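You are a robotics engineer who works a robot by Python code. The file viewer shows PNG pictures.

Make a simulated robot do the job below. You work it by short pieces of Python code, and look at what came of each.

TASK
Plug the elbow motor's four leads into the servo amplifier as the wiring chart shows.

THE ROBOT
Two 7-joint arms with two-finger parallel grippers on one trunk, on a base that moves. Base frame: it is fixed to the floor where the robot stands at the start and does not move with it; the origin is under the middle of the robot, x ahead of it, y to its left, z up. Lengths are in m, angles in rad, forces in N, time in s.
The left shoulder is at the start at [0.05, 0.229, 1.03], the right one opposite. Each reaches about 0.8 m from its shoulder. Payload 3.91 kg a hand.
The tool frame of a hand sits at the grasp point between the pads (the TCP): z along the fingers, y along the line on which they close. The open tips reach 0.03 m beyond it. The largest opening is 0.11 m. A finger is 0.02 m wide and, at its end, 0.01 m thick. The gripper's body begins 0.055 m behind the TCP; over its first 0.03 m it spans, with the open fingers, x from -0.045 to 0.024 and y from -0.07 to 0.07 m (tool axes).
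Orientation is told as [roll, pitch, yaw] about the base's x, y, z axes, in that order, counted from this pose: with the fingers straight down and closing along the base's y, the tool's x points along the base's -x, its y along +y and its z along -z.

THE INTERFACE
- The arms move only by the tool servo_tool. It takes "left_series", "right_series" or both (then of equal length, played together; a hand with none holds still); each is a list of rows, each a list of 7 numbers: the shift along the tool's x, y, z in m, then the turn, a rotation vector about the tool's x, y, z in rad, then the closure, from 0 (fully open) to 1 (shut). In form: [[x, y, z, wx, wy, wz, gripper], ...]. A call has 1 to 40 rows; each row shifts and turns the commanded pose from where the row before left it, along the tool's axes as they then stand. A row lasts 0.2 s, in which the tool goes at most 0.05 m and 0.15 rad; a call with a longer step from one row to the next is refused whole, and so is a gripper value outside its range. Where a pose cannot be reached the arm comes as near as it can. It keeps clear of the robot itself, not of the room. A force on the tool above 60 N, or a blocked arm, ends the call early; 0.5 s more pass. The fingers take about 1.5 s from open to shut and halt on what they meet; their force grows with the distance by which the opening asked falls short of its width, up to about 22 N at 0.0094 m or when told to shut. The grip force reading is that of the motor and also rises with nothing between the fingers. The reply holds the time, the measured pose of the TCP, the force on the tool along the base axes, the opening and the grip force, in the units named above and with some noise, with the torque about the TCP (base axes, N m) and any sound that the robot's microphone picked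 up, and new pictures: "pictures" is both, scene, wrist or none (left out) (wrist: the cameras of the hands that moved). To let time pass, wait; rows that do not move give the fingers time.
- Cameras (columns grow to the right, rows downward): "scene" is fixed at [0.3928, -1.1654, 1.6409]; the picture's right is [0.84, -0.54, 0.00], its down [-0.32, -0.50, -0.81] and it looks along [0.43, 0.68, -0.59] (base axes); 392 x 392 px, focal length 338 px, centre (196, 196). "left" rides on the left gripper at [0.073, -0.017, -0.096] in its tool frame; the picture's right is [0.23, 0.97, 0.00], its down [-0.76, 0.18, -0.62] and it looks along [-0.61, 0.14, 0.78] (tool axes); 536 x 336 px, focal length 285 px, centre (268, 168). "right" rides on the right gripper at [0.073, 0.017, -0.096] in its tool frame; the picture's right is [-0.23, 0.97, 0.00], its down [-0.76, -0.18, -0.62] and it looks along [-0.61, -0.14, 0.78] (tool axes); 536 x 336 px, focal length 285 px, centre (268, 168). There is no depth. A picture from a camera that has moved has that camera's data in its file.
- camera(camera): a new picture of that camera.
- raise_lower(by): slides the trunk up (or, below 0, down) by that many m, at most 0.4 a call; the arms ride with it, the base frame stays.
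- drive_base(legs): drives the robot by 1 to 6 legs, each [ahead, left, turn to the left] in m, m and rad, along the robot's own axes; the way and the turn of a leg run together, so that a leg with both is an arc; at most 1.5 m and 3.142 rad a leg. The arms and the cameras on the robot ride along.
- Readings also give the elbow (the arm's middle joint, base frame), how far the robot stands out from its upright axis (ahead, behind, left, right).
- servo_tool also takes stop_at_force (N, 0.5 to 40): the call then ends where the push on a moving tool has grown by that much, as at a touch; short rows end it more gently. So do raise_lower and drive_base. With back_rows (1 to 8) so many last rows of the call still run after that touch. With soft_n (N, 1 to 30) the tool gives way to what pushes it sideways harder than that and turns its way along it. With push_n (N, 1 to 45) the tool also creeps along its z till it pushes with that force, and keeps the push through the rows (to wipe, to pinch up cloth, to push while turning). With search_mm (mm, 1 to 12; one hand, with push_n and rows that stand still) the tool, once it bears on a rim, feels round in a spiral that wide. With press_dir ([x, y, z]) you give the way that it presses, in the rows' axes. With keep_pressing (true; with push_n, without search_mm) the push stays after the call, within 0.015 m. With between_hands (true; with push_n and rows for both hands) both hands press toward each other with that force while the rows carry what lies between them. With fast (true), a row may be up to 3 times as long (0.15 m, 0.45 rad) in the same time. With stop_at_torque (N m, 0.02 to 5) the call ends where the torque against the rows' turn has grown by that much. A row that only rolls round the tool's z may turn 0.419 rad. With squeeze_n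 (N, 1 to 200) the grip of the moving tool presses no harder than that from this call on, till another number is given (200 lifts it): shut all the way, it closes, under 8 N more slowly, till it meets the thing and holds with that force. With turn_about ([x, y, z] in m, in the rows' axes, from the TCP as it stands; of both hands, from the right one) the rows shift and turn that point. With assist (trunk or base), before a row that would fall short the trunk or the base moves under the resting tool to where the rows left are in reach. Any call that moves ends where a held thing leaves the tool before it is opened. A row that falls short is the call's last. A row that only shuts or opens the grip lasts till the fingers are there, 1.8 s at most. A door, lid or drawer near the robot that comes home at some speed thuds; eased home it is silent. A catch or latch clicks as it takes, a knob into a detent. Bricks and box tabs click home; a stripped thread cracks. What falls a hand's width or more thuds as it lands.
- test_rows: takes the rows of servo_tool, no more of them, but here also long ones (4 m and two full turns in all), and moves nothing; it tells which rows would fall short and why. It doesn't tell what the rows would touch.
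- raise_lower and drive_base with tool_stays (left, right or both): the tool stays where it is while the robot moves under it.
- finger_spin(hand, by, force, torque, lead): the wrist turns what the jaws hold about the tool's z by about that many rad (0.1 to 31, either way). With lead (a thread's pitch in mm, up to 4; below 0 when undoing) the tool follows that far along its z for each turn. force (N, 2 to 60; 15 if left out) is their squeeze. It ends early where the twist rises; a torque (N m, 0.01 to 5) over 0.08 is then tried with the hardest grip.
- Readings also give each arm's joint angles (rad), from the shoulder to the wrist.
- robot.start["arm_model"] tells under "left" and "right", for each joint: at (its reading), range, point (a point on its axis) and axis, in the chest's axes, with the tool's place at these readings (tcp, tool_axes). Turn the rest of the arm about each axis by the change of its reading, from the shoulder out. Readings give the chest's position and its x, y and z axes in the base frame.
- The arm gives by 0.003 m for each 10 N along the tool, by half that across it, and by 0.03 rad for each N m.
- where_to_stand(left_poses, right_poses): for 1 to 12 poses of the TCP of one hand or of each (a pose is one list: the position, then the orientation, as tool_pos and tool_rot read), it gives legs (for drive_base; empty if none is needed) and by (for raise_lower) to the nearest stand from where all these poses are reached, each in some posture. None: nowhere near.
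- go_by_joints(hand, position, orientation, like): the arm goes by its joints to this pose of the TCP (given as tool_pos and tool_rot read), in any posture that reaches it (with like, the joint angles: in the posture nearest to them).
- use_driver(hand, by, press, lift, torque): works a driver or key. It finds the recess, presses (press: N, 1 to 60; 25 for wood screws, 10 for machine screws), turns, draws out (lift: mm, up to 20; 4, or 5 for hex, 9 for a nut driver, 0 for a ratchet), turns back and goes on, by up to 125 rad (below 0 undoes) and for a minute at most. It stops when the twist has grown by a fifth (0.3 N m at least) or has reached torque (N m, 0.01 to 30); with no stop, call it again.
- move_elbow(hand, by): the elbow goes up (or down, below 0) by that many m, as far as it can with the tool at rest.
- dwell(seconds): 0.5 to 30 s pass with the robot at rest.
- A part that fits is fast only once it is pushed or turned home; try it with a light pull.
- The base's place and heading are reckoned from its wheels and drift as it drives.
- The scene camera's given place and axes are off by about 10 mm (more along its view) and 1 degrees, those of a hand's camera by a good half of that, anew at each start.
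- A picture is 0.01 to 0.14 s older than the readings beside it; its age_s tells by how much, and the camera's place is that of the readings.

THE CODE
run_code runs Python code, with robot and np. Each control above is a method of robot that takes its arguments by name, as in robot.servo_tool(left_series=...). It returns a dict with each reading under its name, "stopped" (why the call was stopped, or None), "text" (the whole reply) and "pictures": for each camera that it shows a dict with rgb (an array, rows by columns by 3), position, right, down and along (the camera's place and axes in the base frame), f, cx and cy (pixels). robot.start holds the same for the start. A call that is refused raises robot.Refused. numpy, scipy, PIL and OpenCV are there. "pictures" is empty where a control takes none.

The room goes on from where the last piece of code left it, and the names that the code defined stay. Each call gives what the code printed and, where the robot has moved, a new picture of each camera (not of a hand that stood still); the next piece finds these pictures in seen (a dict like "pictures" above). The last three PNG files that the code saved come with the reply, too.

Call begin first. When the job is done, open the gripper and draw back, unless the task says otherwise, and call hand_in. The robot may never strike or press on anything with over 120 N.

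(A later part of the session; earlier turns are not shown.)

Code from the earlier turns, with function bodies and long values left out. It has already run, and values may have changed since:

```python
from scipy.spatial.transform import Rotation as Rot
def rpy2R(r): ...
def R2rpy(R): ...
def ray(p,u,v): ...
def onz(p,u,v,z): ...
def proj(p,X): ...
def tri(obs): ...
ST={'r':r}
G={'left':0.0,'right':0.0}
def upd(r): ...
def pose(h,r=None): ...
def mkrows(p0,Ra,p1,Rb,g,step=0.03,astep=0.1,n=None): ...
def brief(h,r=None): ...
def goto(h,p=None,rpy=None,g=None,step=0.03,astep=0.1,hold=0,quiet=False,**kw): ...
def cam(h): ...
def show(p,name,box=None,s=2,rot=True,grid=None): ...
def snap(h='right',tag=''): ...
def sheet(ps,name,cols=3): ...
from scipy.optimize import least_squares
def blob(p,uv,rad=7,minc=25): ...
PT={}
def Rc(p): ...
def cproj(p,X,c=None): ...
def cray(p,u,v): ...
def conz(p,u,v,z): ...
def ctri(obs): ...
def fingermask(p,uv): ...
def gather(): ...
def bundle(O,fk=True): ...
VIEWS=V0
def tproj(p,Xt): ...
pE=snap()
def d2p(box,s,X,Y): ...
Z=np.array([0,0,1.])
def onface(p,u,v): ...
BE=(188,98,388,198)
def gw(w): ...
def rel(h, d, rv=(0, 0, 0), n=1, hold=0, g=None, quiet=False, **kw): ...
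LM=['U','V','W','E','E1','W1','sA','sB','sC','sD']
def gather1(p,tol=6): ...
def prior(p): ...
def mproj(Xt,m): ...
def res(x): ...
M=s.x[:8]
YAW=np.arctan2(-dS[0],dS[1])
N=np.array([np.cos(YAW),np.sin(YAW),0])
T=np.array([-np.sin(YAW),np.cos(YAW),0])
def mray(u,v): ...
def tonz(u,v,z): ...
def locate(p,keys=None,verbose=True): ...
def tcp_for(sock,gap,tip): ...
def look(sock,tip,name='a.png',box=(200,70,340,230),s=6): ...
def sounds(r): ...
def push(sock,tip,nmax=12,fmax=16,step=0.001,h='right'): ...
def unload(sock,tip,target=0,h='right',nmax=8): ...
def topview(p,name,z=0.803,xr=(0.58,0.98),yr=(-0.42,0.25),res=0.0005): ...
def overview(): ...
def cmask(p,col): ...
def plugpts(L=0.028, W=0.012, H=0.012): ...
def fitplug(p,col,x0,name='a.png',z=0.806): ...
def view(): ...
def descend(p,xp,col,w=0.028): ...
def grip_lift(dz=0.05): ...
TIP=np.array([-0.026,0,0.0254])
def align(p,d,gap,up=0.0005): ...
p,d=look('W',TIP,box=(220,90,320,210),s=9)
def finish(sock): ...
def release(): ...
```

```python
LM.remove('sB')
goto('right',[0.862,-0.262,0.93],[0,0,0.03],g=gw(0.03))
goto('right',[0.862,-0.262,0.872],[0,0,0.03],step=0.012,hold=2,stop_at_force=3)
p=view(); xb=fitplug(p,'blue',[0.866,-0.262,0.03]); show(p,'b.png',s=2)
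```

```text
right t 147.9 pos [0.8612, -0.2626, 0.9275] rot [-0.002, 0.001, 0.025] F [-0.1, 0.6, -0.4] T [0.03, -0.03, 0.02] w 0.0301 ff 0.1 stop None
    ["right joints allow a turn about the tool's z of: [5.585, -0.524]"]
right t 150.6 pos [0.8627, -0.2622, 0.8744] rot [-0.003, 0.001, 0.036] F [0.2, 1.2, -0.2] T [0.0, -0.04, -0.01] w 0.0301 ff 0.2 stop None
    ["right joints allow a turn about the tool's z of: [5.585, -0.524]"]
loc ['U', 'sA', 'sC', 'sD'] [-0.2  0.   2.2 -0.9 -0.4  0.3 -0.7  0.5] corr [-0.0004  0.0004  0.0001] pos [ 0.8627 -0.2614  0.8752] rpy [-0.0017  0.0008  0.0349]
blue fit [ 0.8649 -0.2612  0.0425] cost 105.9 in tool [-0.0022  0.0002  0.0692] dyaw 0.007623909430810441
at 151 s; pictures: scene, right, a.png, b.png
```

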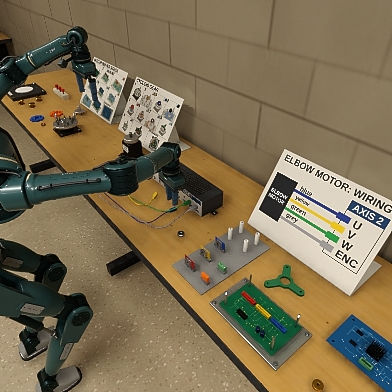

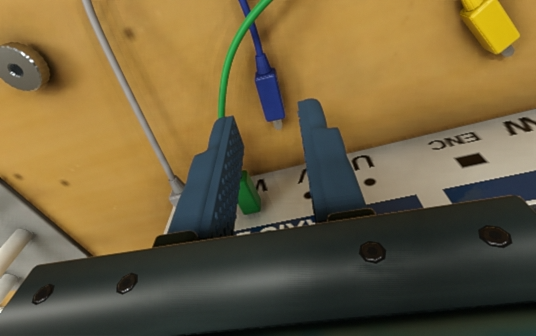

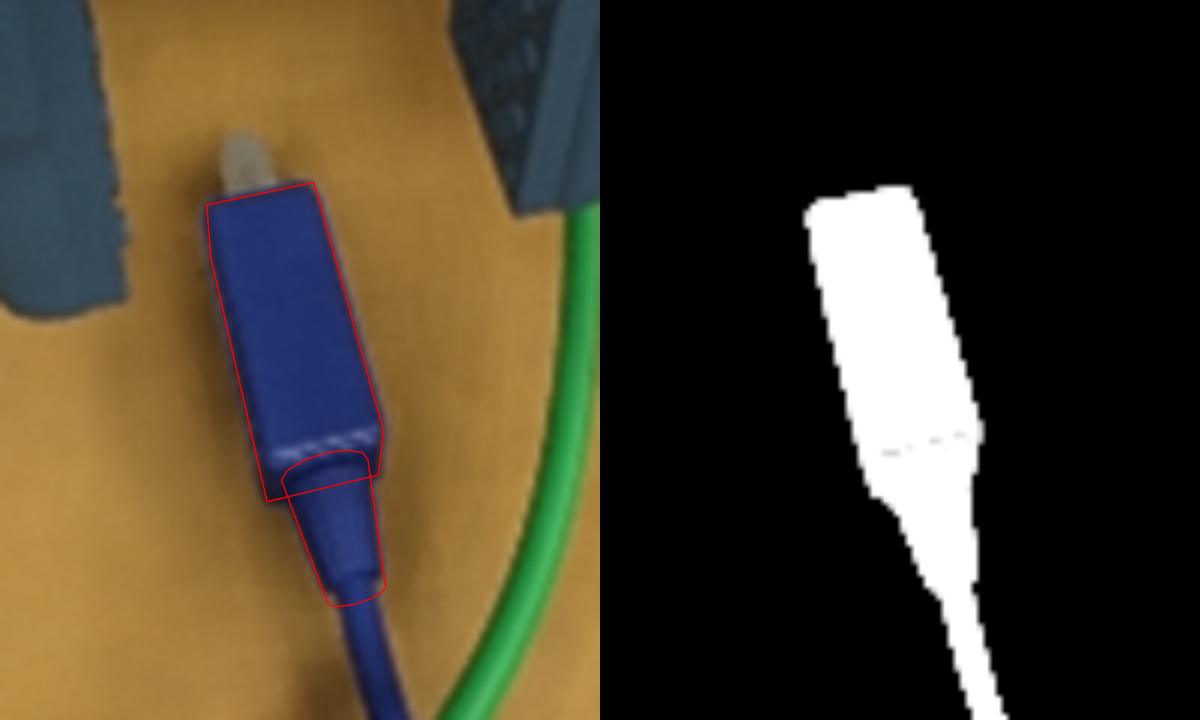

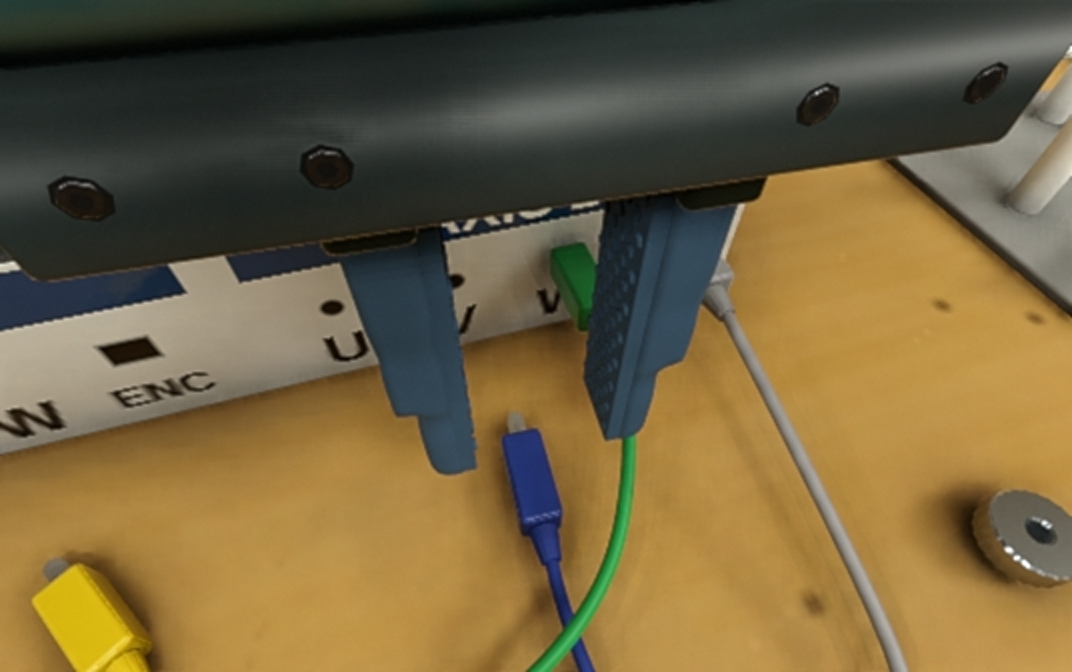

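```python
rel('right',T*0.008,n=2,hold=3,g=gw(0.021),quiet=True)
rel('right',-Z*0.026,n=6,stop_at_force=3)
rel('right',-T*0.008,n=4,hold=1,stop_at_force=3)
p=view(); xb=fitplug(p,'blue',xb); show(p,'b.png',s=2)
```

```text
right t 153.8 pos [0.8618, -0.254, 0.8481] rot [-0.001, 0.003, 0.036] F [0.3, -0.1, -0.2] T [-0.01, 0.02, -0.02] w 0.0217 ff 0.1 stop None
    ["right joints allow a turn about the tool's z of: [5.585, -0.524]"]
right t 155.1 pos [0.8626, -0.2622, 0.849] rot [-0.001, 0.001, 0.036] F [-0.2, -0.4, -0.1] T [0.03, 0.04, 0.0] w 0.0217 ff 0.0 stop None
    ["right joints allow a turn about the tool's z of: [5.585, -0.349]"]
loc ['sA', 'sC'] [ 0.9 -0.2 -0.8  0.7] corr [0.0003 0.0006 0.0004] pos [ 0.8624 -0.2614  0.8484] rpy [-0.0022  0.0015  0.0345]
blue fit [ 0.8646 -0.2614  0.0329] cost 133.8 in tool [-0.0022  0.0001  0.0424] dyaw -0.0015912536295640337
at 156 s; pictures: scene, right, a.png, b.png
```

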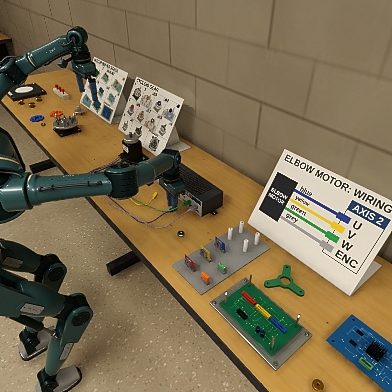

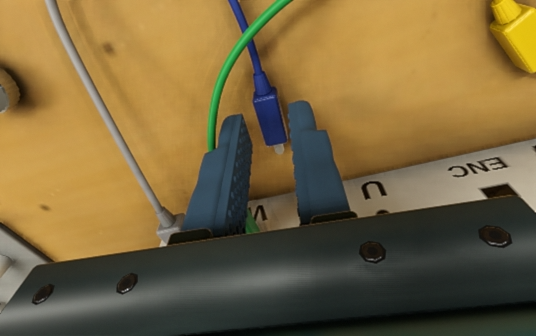

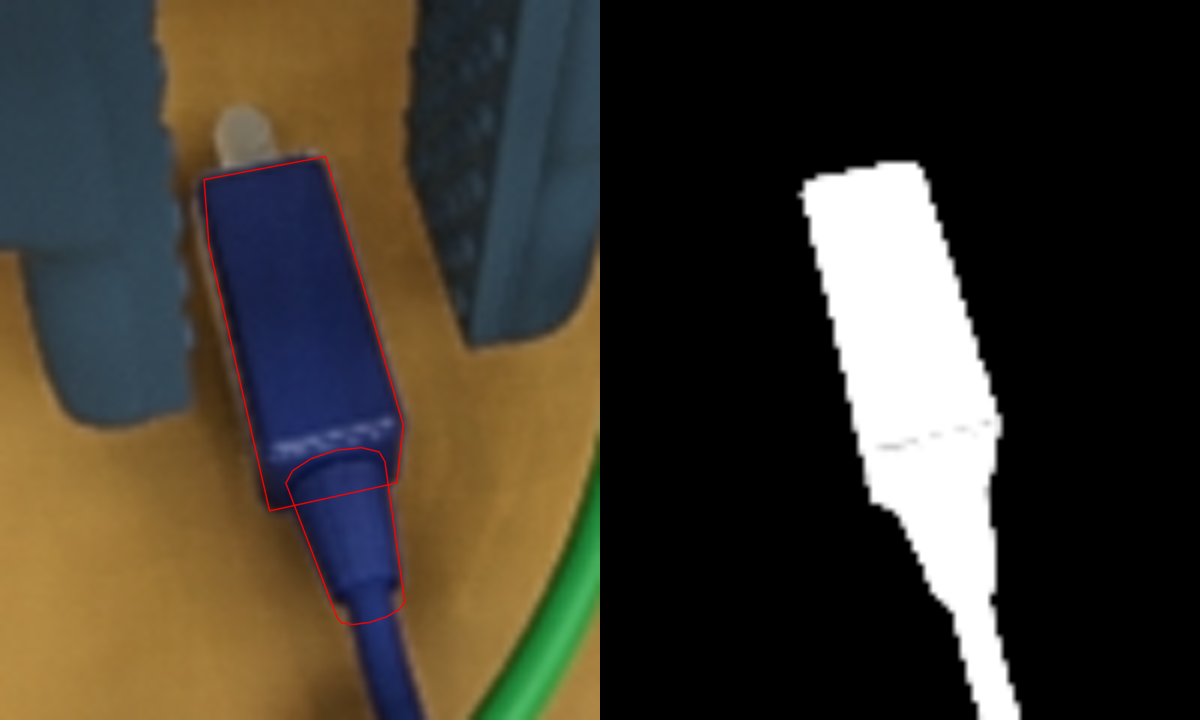

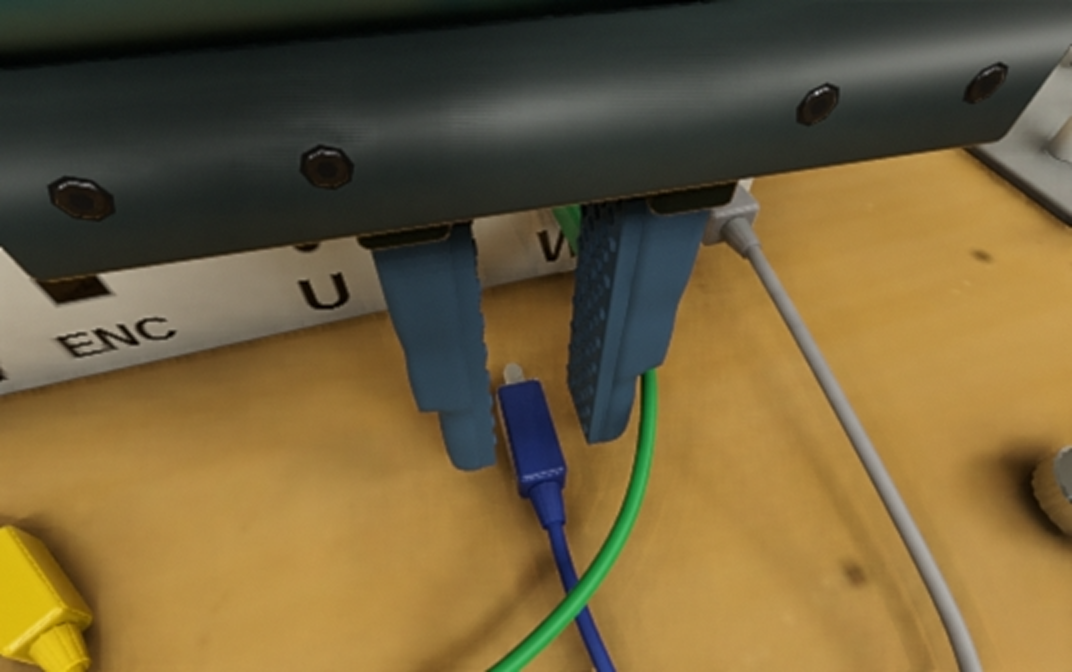

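```python
rel('right',-Z*0.0171,n=8,hold=1,g=gw(0.018),stop_at_force=3)
p=view(); show(p,'c.png',s=2)
pa,pb=grip_lift(0.012)
```

```text
right t 157.5 pos [0.8626, -0.262, 0.8326] rot [-0.001, 0.001, 0.036] F [0.0, 0.1, -0.1] T [-0.04, 0.01, -0.02] w 0.018 ff 0.1 stop None
    ["right joints allow a turn about the tool's z of: [5.585, -0.349]"]
loc ['sA', 'sC'] [ 0.7 -0.  -0.8 -0.2] corr [-0.0001  0.0005 -0.0002] pos [ 0.8621 -0.2612  0.8329] rpy [-0.0016  0.0011  0.0346]
right t 159.0 pos [0.8625, -0.2618, 0.8328] rot [-0.001, 0.001, 0.036] F [0.4, 0.7, 0.5] T [0.03, -0.01, -0.01] w 0.0121 ff 22.2 stop None
    ["right joints allow a turn about the tool's z of: [5.585, -0.349]"]
loc ['sA', 'sC'] [ 0.8 -0.  -0.9 -0.2] corr [-0.0001  0.0005 -0.0002] pos [ 0.8621 -0.2611  0.8329] rpy [-0.0016  0.001   0.0346]
right t 161.5 pos [0.862, -0.2605, 0.8433] rot [-0.001, 0.001, 0.036] F [0.4, -0.4, -0.3] T [0.03, 0.01, -0.01] w 0.0121 ff 21.8 stop None
    ["right joints allow a turn about the tool's z of: [5.585, -0.349]"]
loc ['sA', 'sC'] [ 0.7 -0.2 -1.2  0.4] corr [-0.0003  0.0001  0.0005] pos [ 0.862  -0.2611  0.8445] rpy [-0.0018  0.0016  0.0344]
at 162 s; pictures: scene, right, c.png, a.png, b.png
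```

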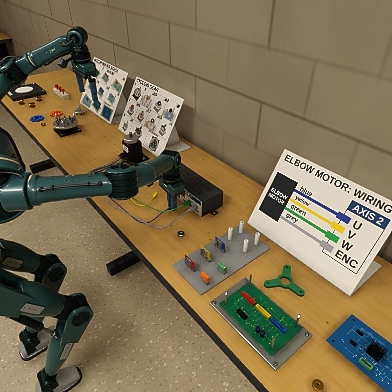

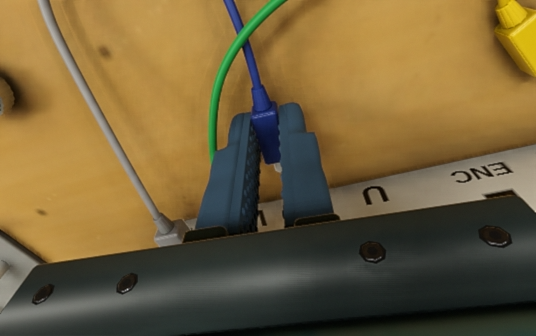

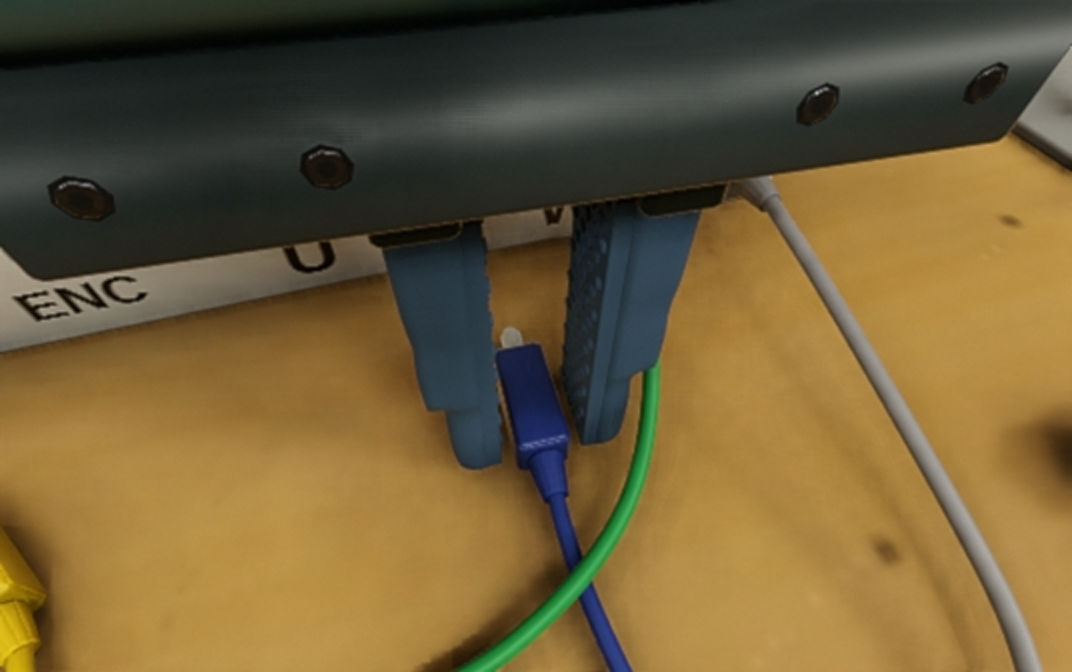

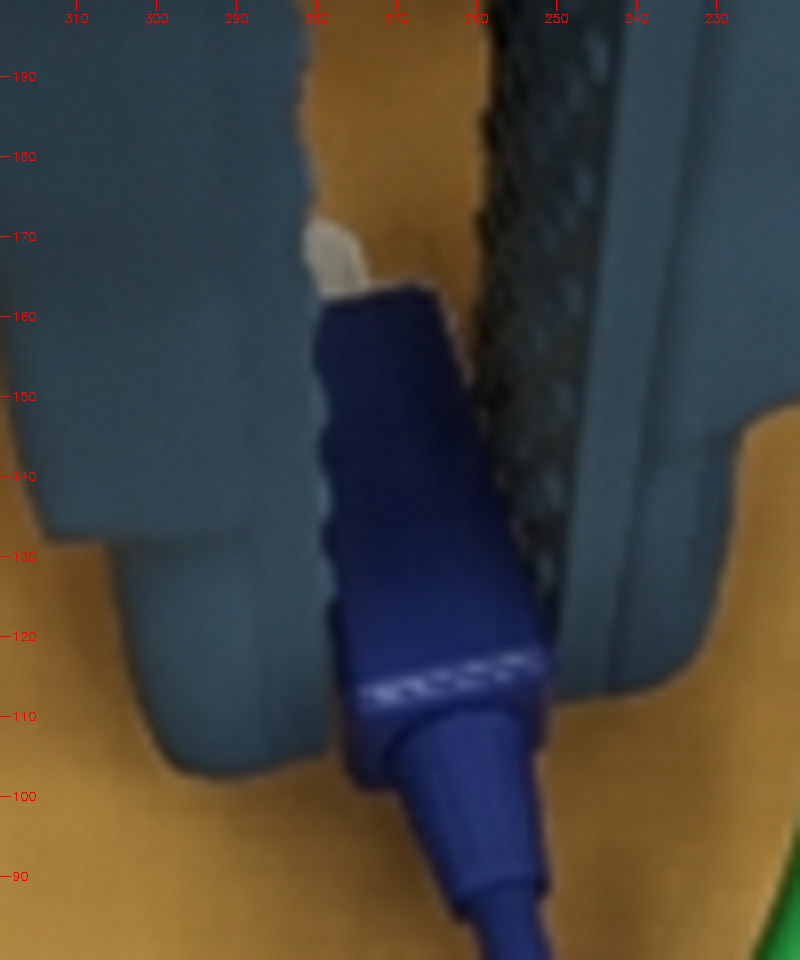

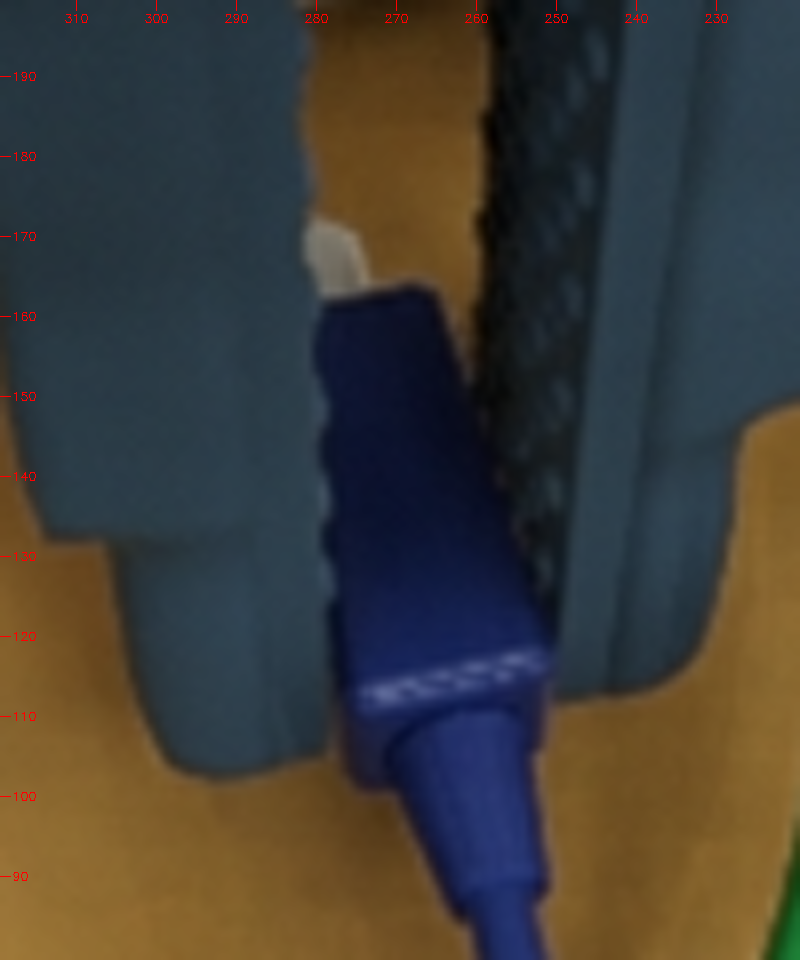

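```python
TIP=np.array([-0.026,0,0.0264])
goto('right',tcp_for('U',0.025,TIP)-Z*0.006,[0,0,YAW],step=0.006,stop_at_force=4)
goto('right',tcp_for('U',0.011,TIP),[0,0,YAW],step=0.005,hold=2,stop_at_force=4)
LM.remove('U')
p,d=look('U',TIP)
```

```text
right t 164.5 pos [0.8696, -0.2167, 0.8566] rot [0.002, -0.002, 0.11] F [-1.2, 0.0, 0.1] T [0.0, 0.0, 0.03] w 0.0121 ff 21.5 stop None
    ["right joints allow a turn about the tool's z of: [5.585, -0.349]"]
right t 165.6 pos [0.8818, -0.2123, 0.8613] rot [0.002, -0.002, 0.11] F [0.5, -0.6, -0.4] T [0.01, -0.02, 0.02] w 0.0121 ff 22.1 stop None
    ["right joints allow a turn about the tool's z of: [5.76, -0.349]"]
loc ['W1'] [0.1 0. ] corr [0.     0.0004 0.0003] pos [ 0.8822 -0.2124  0.8615] rpy [ 0.0032 -0.003   0.1095]
tip-socket along,left,up (mm) [-11.57   0.66  -0.54] F [-0.36, -0.01, -0.17] w 0.0121
at 166 s; pictures: scene, right, a.png
```

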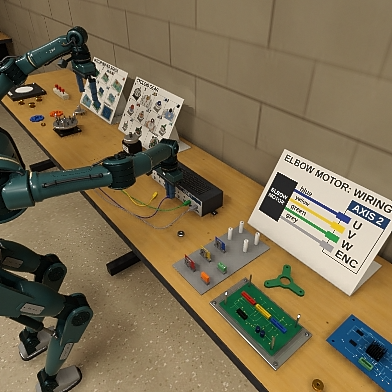

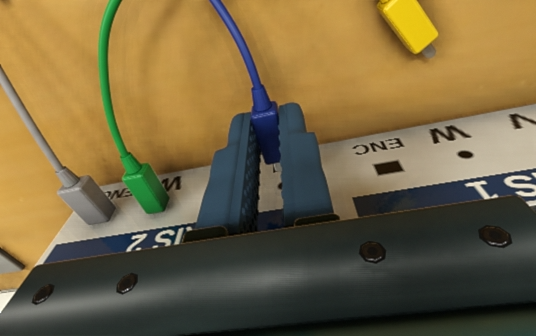

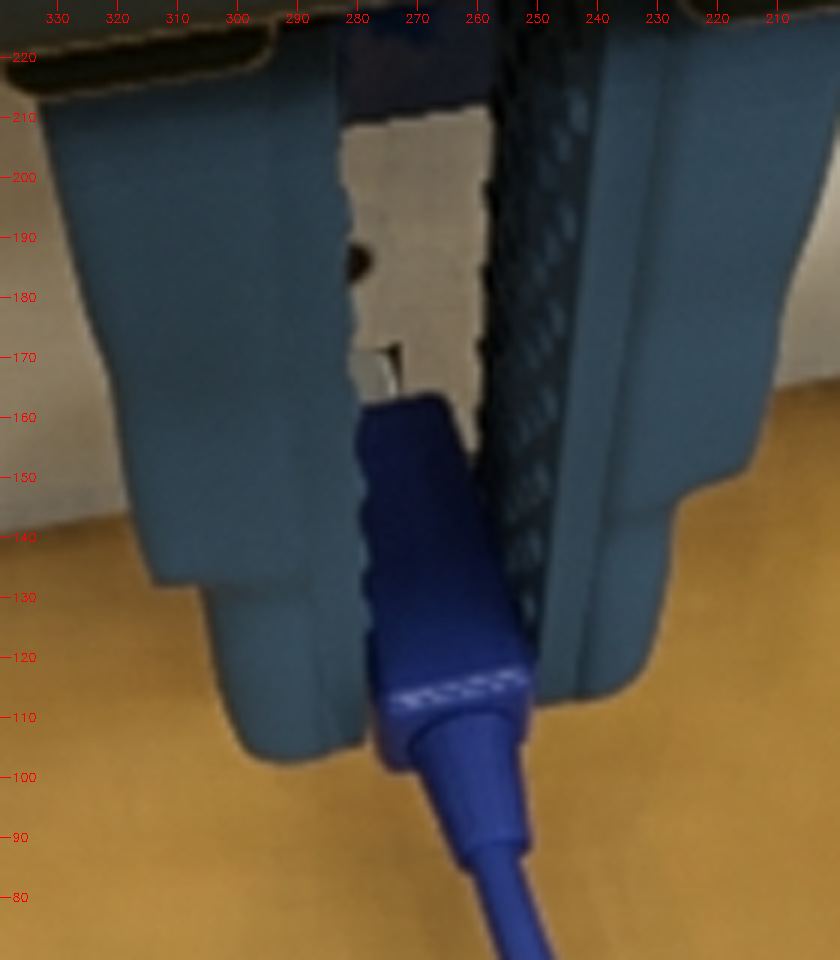

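```python
def locate(p,keys=None,verbose=True):
    t0,Ra=prior(p); O=[]
    for k in keys or LM:
        uv=mproj((PT[k]-t0)@Ra,M)
        b=blob(p,uv,rad=13 if k[0]=='E' else 6,minc=12 if k[0]=='s' else 30)
        if b is not None and np.linalg.norm(b-uv)<5 and (k[0]=='E' or not fingermask(p,b)): O.append((k,b))
    def res(x):
        R=Ra@Rot.from_rotvec(x[3:]).as_matrix()
        r=[(mproj((PT[k]-t0-x[:3])@R,M)-b)/(0.5 if k[0]=='s' else 0.25) for k,b in O]
        return np.concatenate(r+[x[:3]/0.0007,x[3:]/0.001])
    s=least_squares(res,np.zeros(6),loss='soft_l1',f_scale=1.5,x_scale=0.001)
    p['ft']=t0+s.x[:3]; p['fR']=Ra@Rot.from_rotvec(s.x[3:]).as_matrix()
    if verbose: print('loc',[k for k,b in O],np.round(s.fun[:2*len(O)],1),'corr',s.x[:3],'pos',p['ft'],'rpy',R2rpy(p['fR']))
    return p['ft'],p['fR']
p,d=look('U',TIP)
align(p,d,0.003,up=0)
p,d=look('U',TIP,box=(240,140,320,210),s=12)
```

```text
loc ['E1', 'W1'] [-0.3  0.   0.3  0. ] corr [-0.0001  0.0002  0.0005] pos [ 0.8821 -0.2127  0.8616] rpy [ 0.0033 -0.0031  0.1095]
tip-socket along,left,up (mm) [-11.68   0.43  -0.35] F [0.09, -0.21, -0.06] w 0.0121
right t 167.9 pos [0.8916, -0.2128, 0.8621] rot [0.002, -0.002, 0.11] F [-0.7, 0.5, -0.7] T [-0.02, 0.0, -0.03] w 0.0121 ff 21.8 stop None
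    ["right joints allow a turn about the tool's z of: [5.76, -0.349]"]
loc ['E1', 'W1'] [-0.3 -0.   0.4  0. ] corr [-0.0002  0.0003  0.0005] pos [ 0.8909 -0.2123  0.8623] rpy [ 0.0019 -0.0016  0.1091]
tip-socket along,left,up (mm) [-3.   -0.22  0.3 ] F [0.03, 0.1, 0.1] w 0.0121
at 168 s; pictures: scene, right, a.png
```

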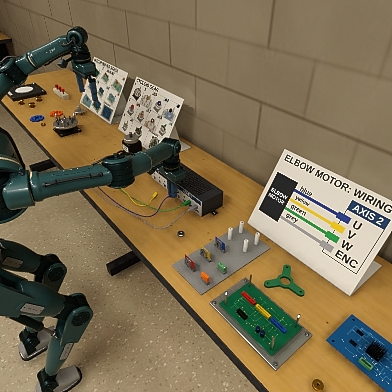

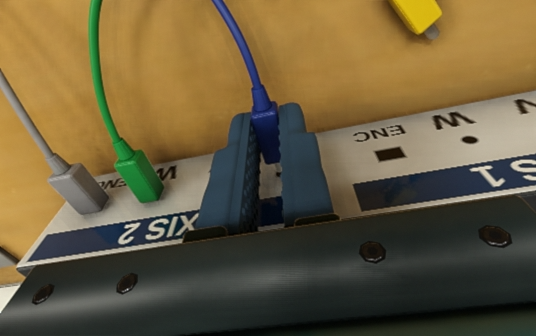

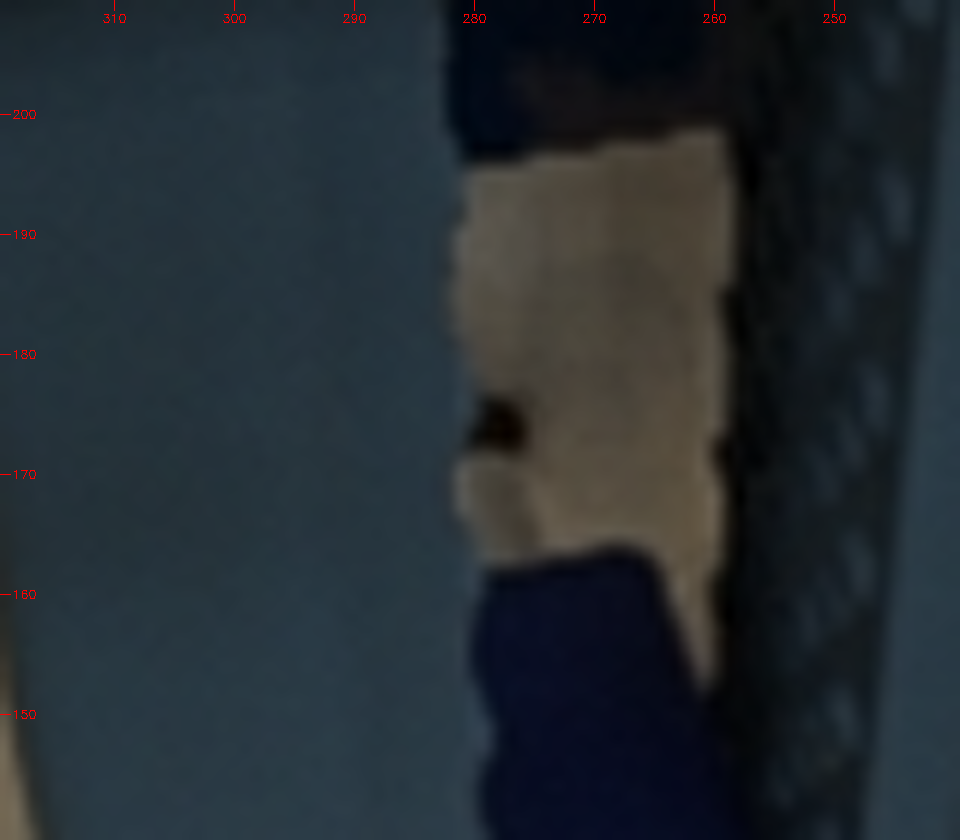

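```python
rel('right',-Z*0.0006+T*0.0002+N*0.0015,hold=1,quiet=True)
push('U',TIP,nmax=6,fmax=4,step=0.0008)
p,d=look('U',TIP,box=(240,140,320,210),s=12)
```

```text
0 depth -0.8 F [ 0.3 -0.  -0.2] T [0.04, 0.0, 0.01] w 0.0121 []
1 depth 0.9 F [-0.6 -0.8 -0.2] T [-0.01, 0.02, -0.06] w 0.0121 []
2 depth 0.3 F [-1.8 -1.3 -0.2] T [-0.05, 0.04, 0.01] w 0.0121 []
3 depth 0.4 F [-2.4 -1.  -0.2] T [-0.04, 0.02, -0.01] w 0.0121 []
4 depth 2.1 F [-3.2 -0.5 -1.3] T [-0.03, 0.08, 0.04] w 0.0121 []
5 depth 2.3 F [-3.8 -0.8 -0.1] T [-0.04, 0.06, 0.0] w 0.0121 []
loc ['E1', 'W1'] [-0.5  0.   0.5  0.1] corr [ 0.0001 -0.0001  0.0008] pos [ 0.8958 -0.2114  0.8614] rpy [0.0029 0.0009 0.1097]
tip-socket along,left,up (mm) [ 1.97  0.15 -0.68] F [-3.68, -1.59, -0.1] w 0.0121
at 175 s; pictures: scene, right, a.png
```

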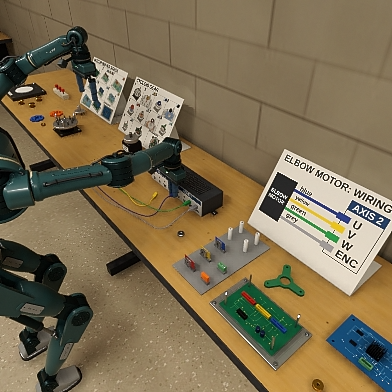

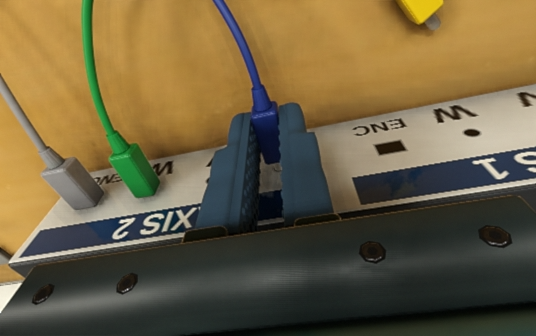

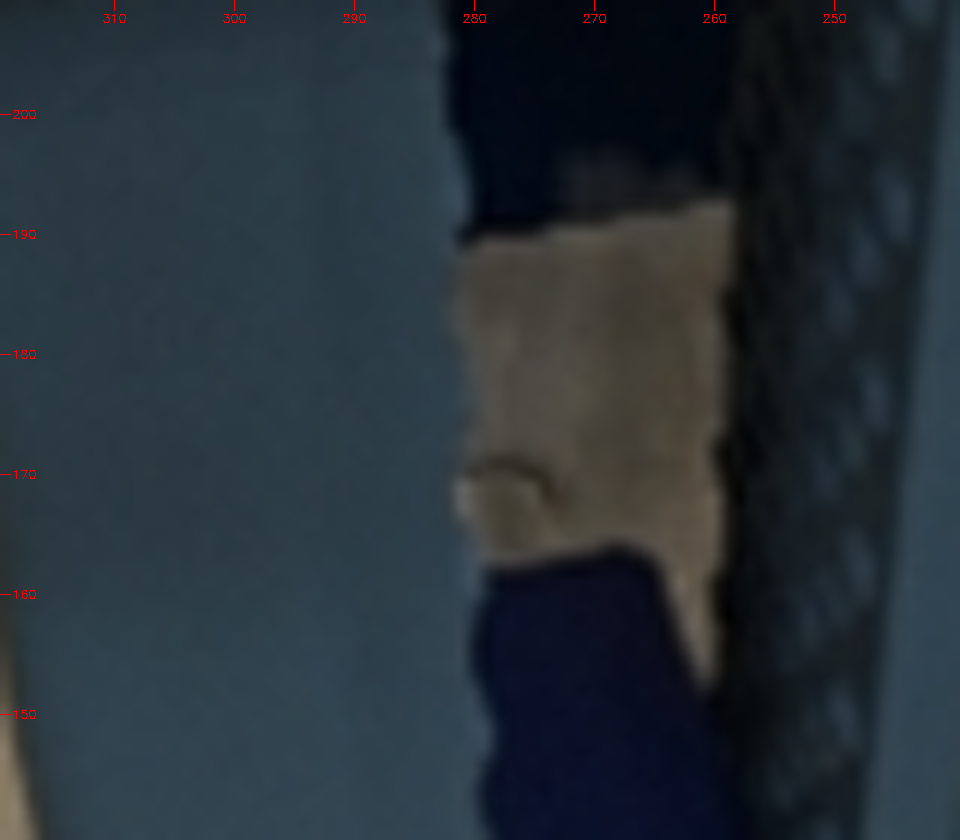

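```python
push('U',TIP,nmax=15,fmax=17)
p,d=look('U',TIP,box=(220,90,320,210),s=9)
```

```text
0 depth 3.2 F [-5.2 -0.3  0.4] T [0.03, 0.09, 0.02] w 0.0121 []
1 depth 3.5 F [-6.3 -1.2  0.6] T [-0.06, 0.14, -0.03] w 0.0121 []
2 depth 4.3 F [-7.9 -0.6  0.5] T [-0.03, 0.19, -0.08] w 0.0121 []
3 depth 4.6 F [-9.1 -0.4  0.4] T [-0.02, 0.21, -0.03] w 0.0121 []
4 depth 4.8 F [-9.1 -0.6  0.8] T [-0.04, 0.23, -0.02] w 0.0121 []
5 depth 5.8 F [-10.8  -0.6  -0.9] T [-0.05, 0.31, -0.02] w 0.0121 []
6 depth 7.1 F [-9.   0.2  0.2] T [-0.03, 0.22, 0.03] w 0.0121 []
7 depth 8.6 F [-8.8  0.1  0.3] T [-0.02, 0.21, 0.01] w 0.0121 ['heard: snap']
8 depth 8.7 F [-9.8 -1.  -1.6] T [-0.09, 0.26, -0.07] w 0.0121 []
9 depth 8.6 F [-14.3  -1.6   1. ] T [-0.01, 0.27, -0.03] w 0.0121 []
10 depth 8.7 F [-13.7  -1.5   0.5] T [-0.05, 0.26, -0.03] w 0.0121 []
11 depth 8.7 F [-18.6  -1.5   1.6] T [-0.08, 0.33, -0.04] w 0.0121 []
loc ['E1', 'W1'] [-0.3  0.1  0.2 -0. ] corr [ 0.0001 -0.0004  0.0002] pos [ 0.9032 -0.2105  0.862 ] rpy [-0.0052  0.0154  0.1107]
tip-socket along,left,up (mm) [ 9.04  0.07 -0.51] F [-17.8, -3.67, 1.63] w 0.0121
at 186 s; pictures: scene, right, a.png
```

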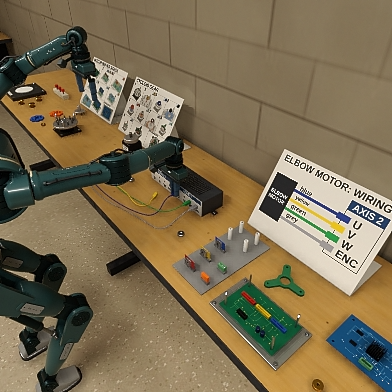

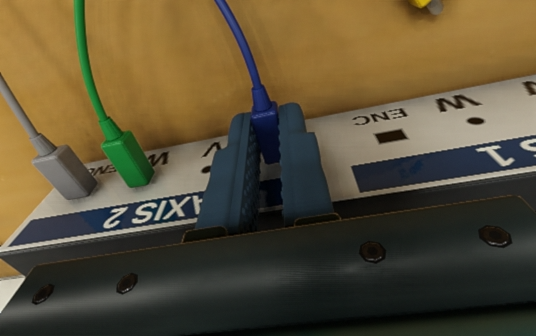

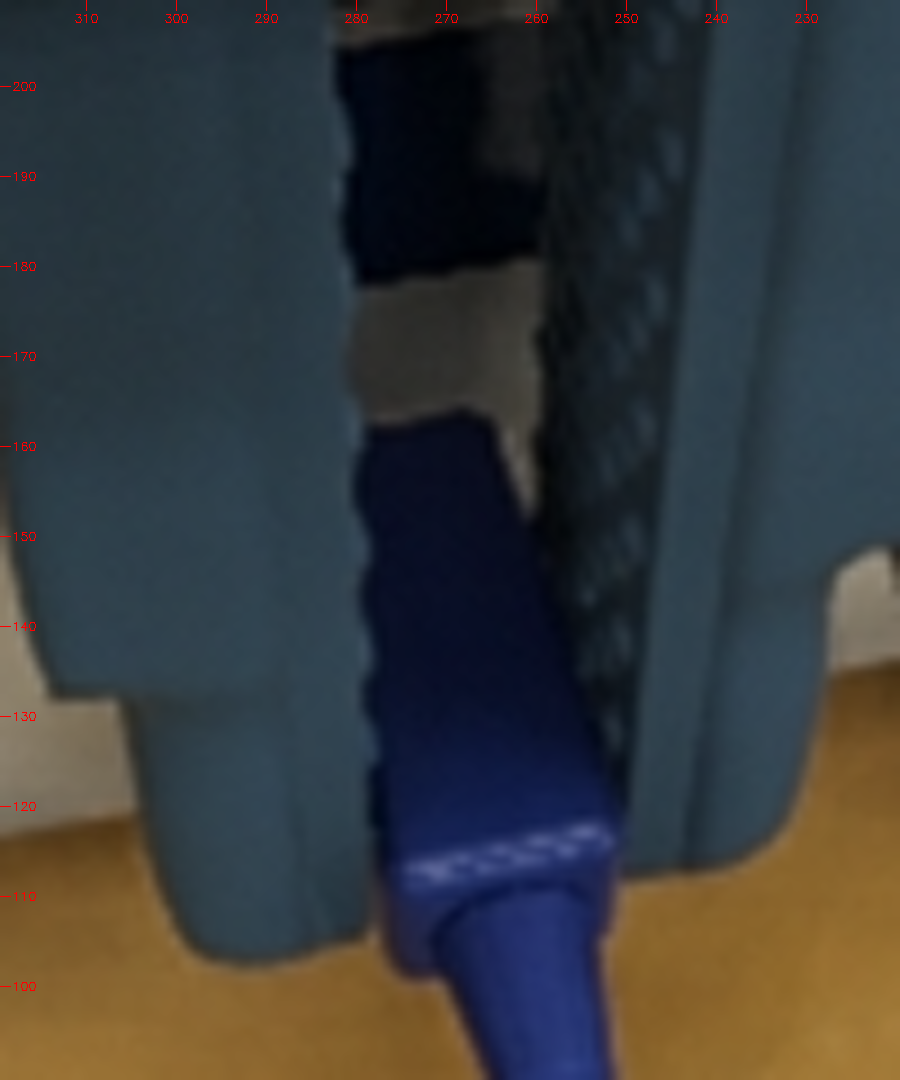

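```python
finish('U'); release()
pO=overview()
```

```text
depth 8.7 F [-9.5 -0.5 -1.8] []
  depth 8.7 F [-2.5  1.3 -3.3] []
  depth 8.7 F [ 1.8  1.7 -3.1] []
  depth 8.8 F [-1.9  2.  -0.8] []
  depth 8.7 F [-0.4  0.7 -0.4] []
loc ['E1', 'W1'] [-0.4 -0.2  0.5  0.1] corr [-0.0005  0.0003  0.0004] pos [ 0.9028 -0.2106  0.8617] rpy [-0.0043 -0.0023  0.1099]
tip-socket along,left,up (mm) [ 9.1   0.06 -0.31] F [-0.33, 0.11, -0.32] w 0.0121
  depth 8.7 F [ 3.9  0.5 -0.7] []
  depth 8.7 F [ 3.6  0.2 -0.4] []
loc ['E1', 'W1'] [-0.4 -0.1  0.3  0.1] corr [-0.0001 -0.0002  0.0003] pos [ 0.9028 -0.2106  0.8615] rpy [-0.0027 -0.0064  0.1098]
tip-socket along,left,up (mm) [ 9.14  0.08 -0.44] F [3.42, 0.95, -0.85] w 0.0121
  depth 8.7 F [ 0.3 -0.1  0.1] []
right t 195.1 pos [0.9022, -0.2094, 0.8604] rot [-0.005, -0.002, 0.109] F [-0.7, 0.5, -0.2] T [0.0, 0.04, 0.0] w 0.0241 ff 0.0 stop None
    ["right joints allow a turn about the tool's z of: [5.76, -0.175]"]
right t 198.0 pos [0.9007, -0.2104, 0.9192] rot [-0.005, -0.002, 0.109] F [-0.6, 0.1, -0.7] T [0.01, -0.03, -0.02] w 0.0241 ff 0.2 stop None
    ["right joints allow a turn about the tool's z of: [5.76, -0.349]"]
at 201 s; pictures: scene, right, b.png, a.png
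```

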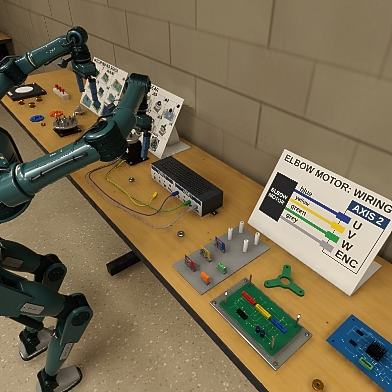

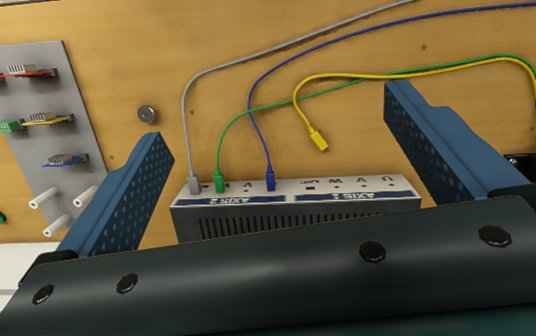

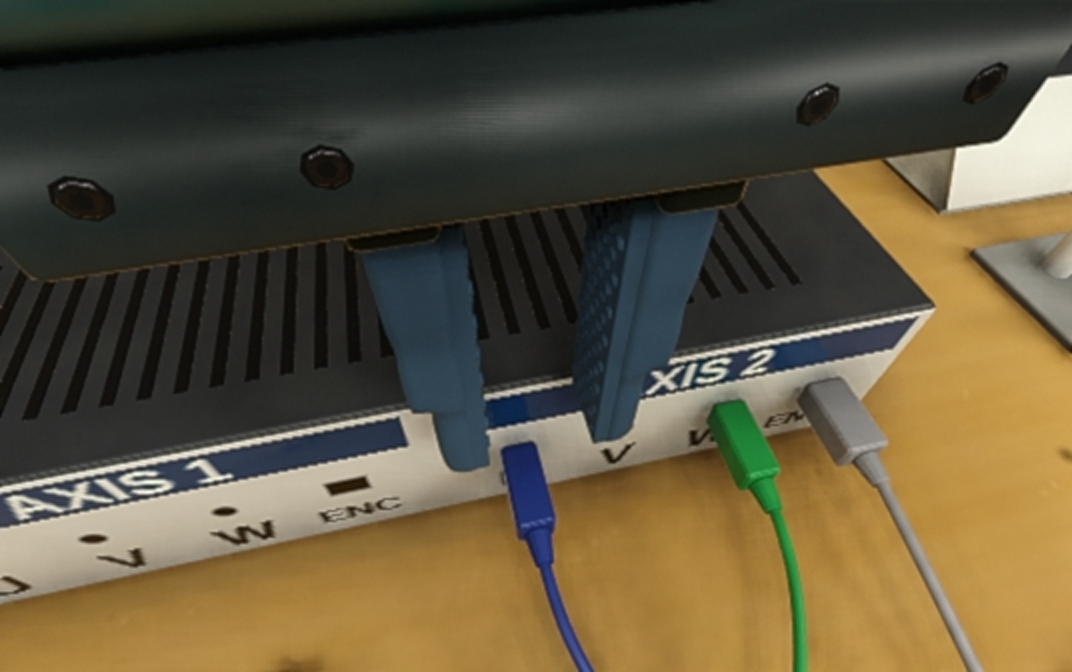

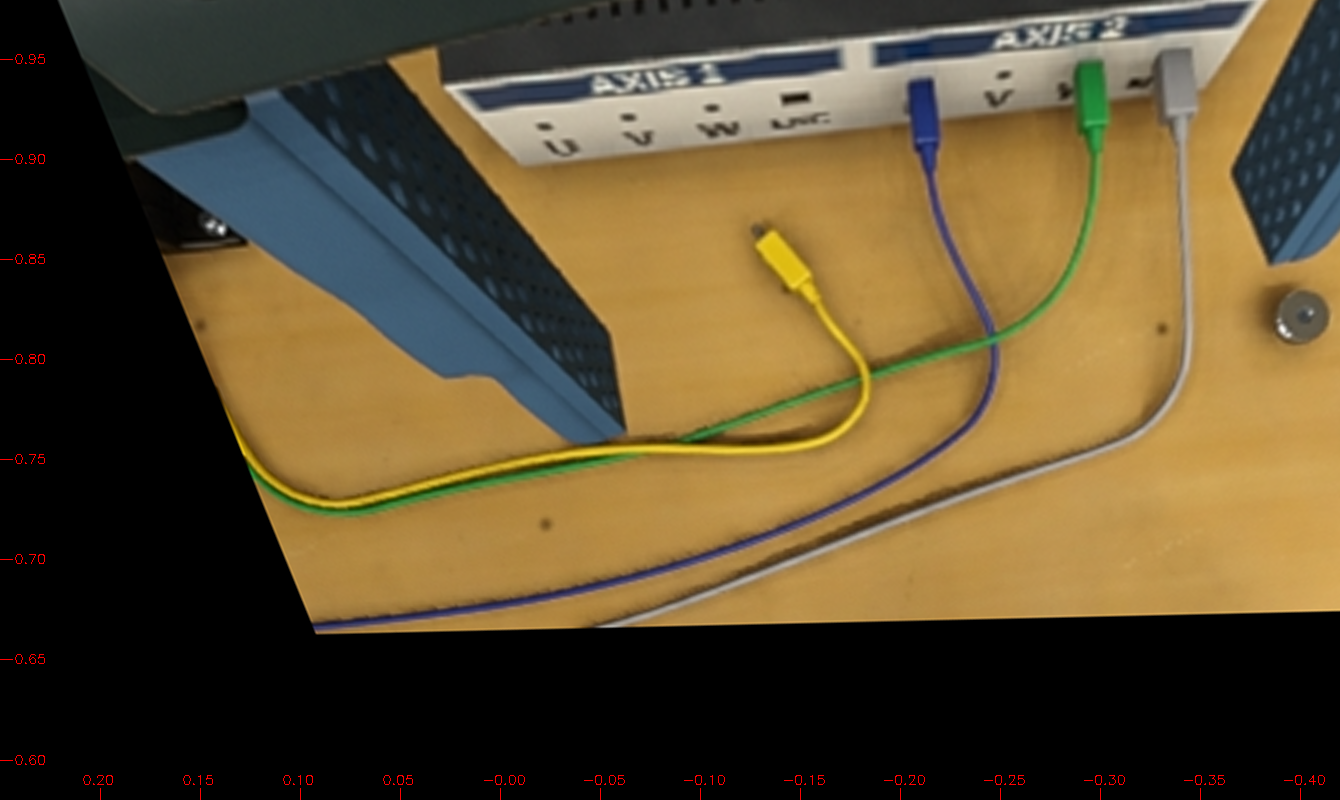

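```python
def onface2(p,u,v):
    o,d=mray(u,v); o=p['ft']+p['fR']@o; d=p['fR']@d; X=o+d*((PT['E']-o)@N)/(d@N); return X
print('amp top',onface2(pE,*d2p(BE,7,0,105)))
p0,Ra=pose('right')
rows=mkrows(p0,Ra,[0.846,-0.143,0.90],rpy2R([0,0,0.68]),0.6)+mkrows(np.array([0.846,-0.143,0.90]),rpy2R([0,0,0.68]),[0.846,-0.143,0.831],rpy2R([0,0,0.68]),0.6)
print(robot.test_rows(right_series=rows)['text'])
print(ST['r']['right_joint angles'],ST['r']['right_elbow'])
```

```text
amp top [ 0.9233 -0.2405  0.874 ]
every row is in reach
[1.979, 0.469, -1.744, 1.286, -1.065, 1.885, -2.44] [0.6068, -0.4104, 1.2444]
at 201 s; pictures: scene
```

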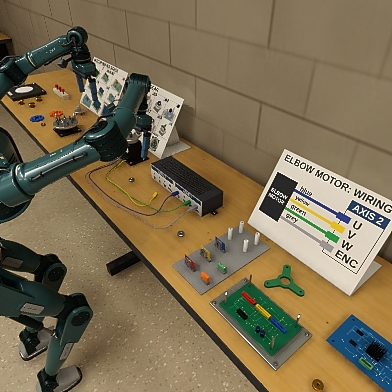

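```python
goto('right',[0.846,-0.143,0.91],[0,0,0.66],g=gw(0.036))
goto('right',[0.846,-0.143,0.858],[0,0,0.66],step=0.012,hold=2,stop_at_force=3)
print(ST['r']['right_joint angles'])
p=view(); xy=fitplug(p,'yellow',[0.848,-0.141,0.66]); show(p,'b.png',s=2)
```

```text
right t 203.0 pos [0.8477, -0.1415, 0.9114] rot [0.003, -0.001, 0.661] F [0.2, -0.5, -0.6] T [0.04, -0.02, 0.02] w 0.0355 ff 0.0 stop None
    ["right joints allow a turn about the tool's z of: [6.109, 0.0]"]
right t 205.7 pos [0.8469, -0.1438, 0.8564] rot [0.001, -0.002, 0.66] F [-0.6, -0.2, 0.5] T [-0.02, 0.03, -0.01] w 0.0355 ff 0.0 stop None
    ["right joints allow a turn about the tool's z of: [6.109, 0.0]"]
[1.543, 0.274, -1.836, 1.035, -1.452, 1.321, -2.941]
loc ['V'] [-0.2  0.1] corr [ 0.0001 -0.001   0.0007] pos [ 0.8461 -0.1447  0.8581] rpy [ 0.0017 -0.0014  0.6599]
yellow fit [ 0.8485 -0.1423  0.7008] cost 162.1 in tool [-0.0033  0.0003  0.0521] dyaw 0.040970132374848145
at 206 s; pictures: scene, right, a.png, b.png
```

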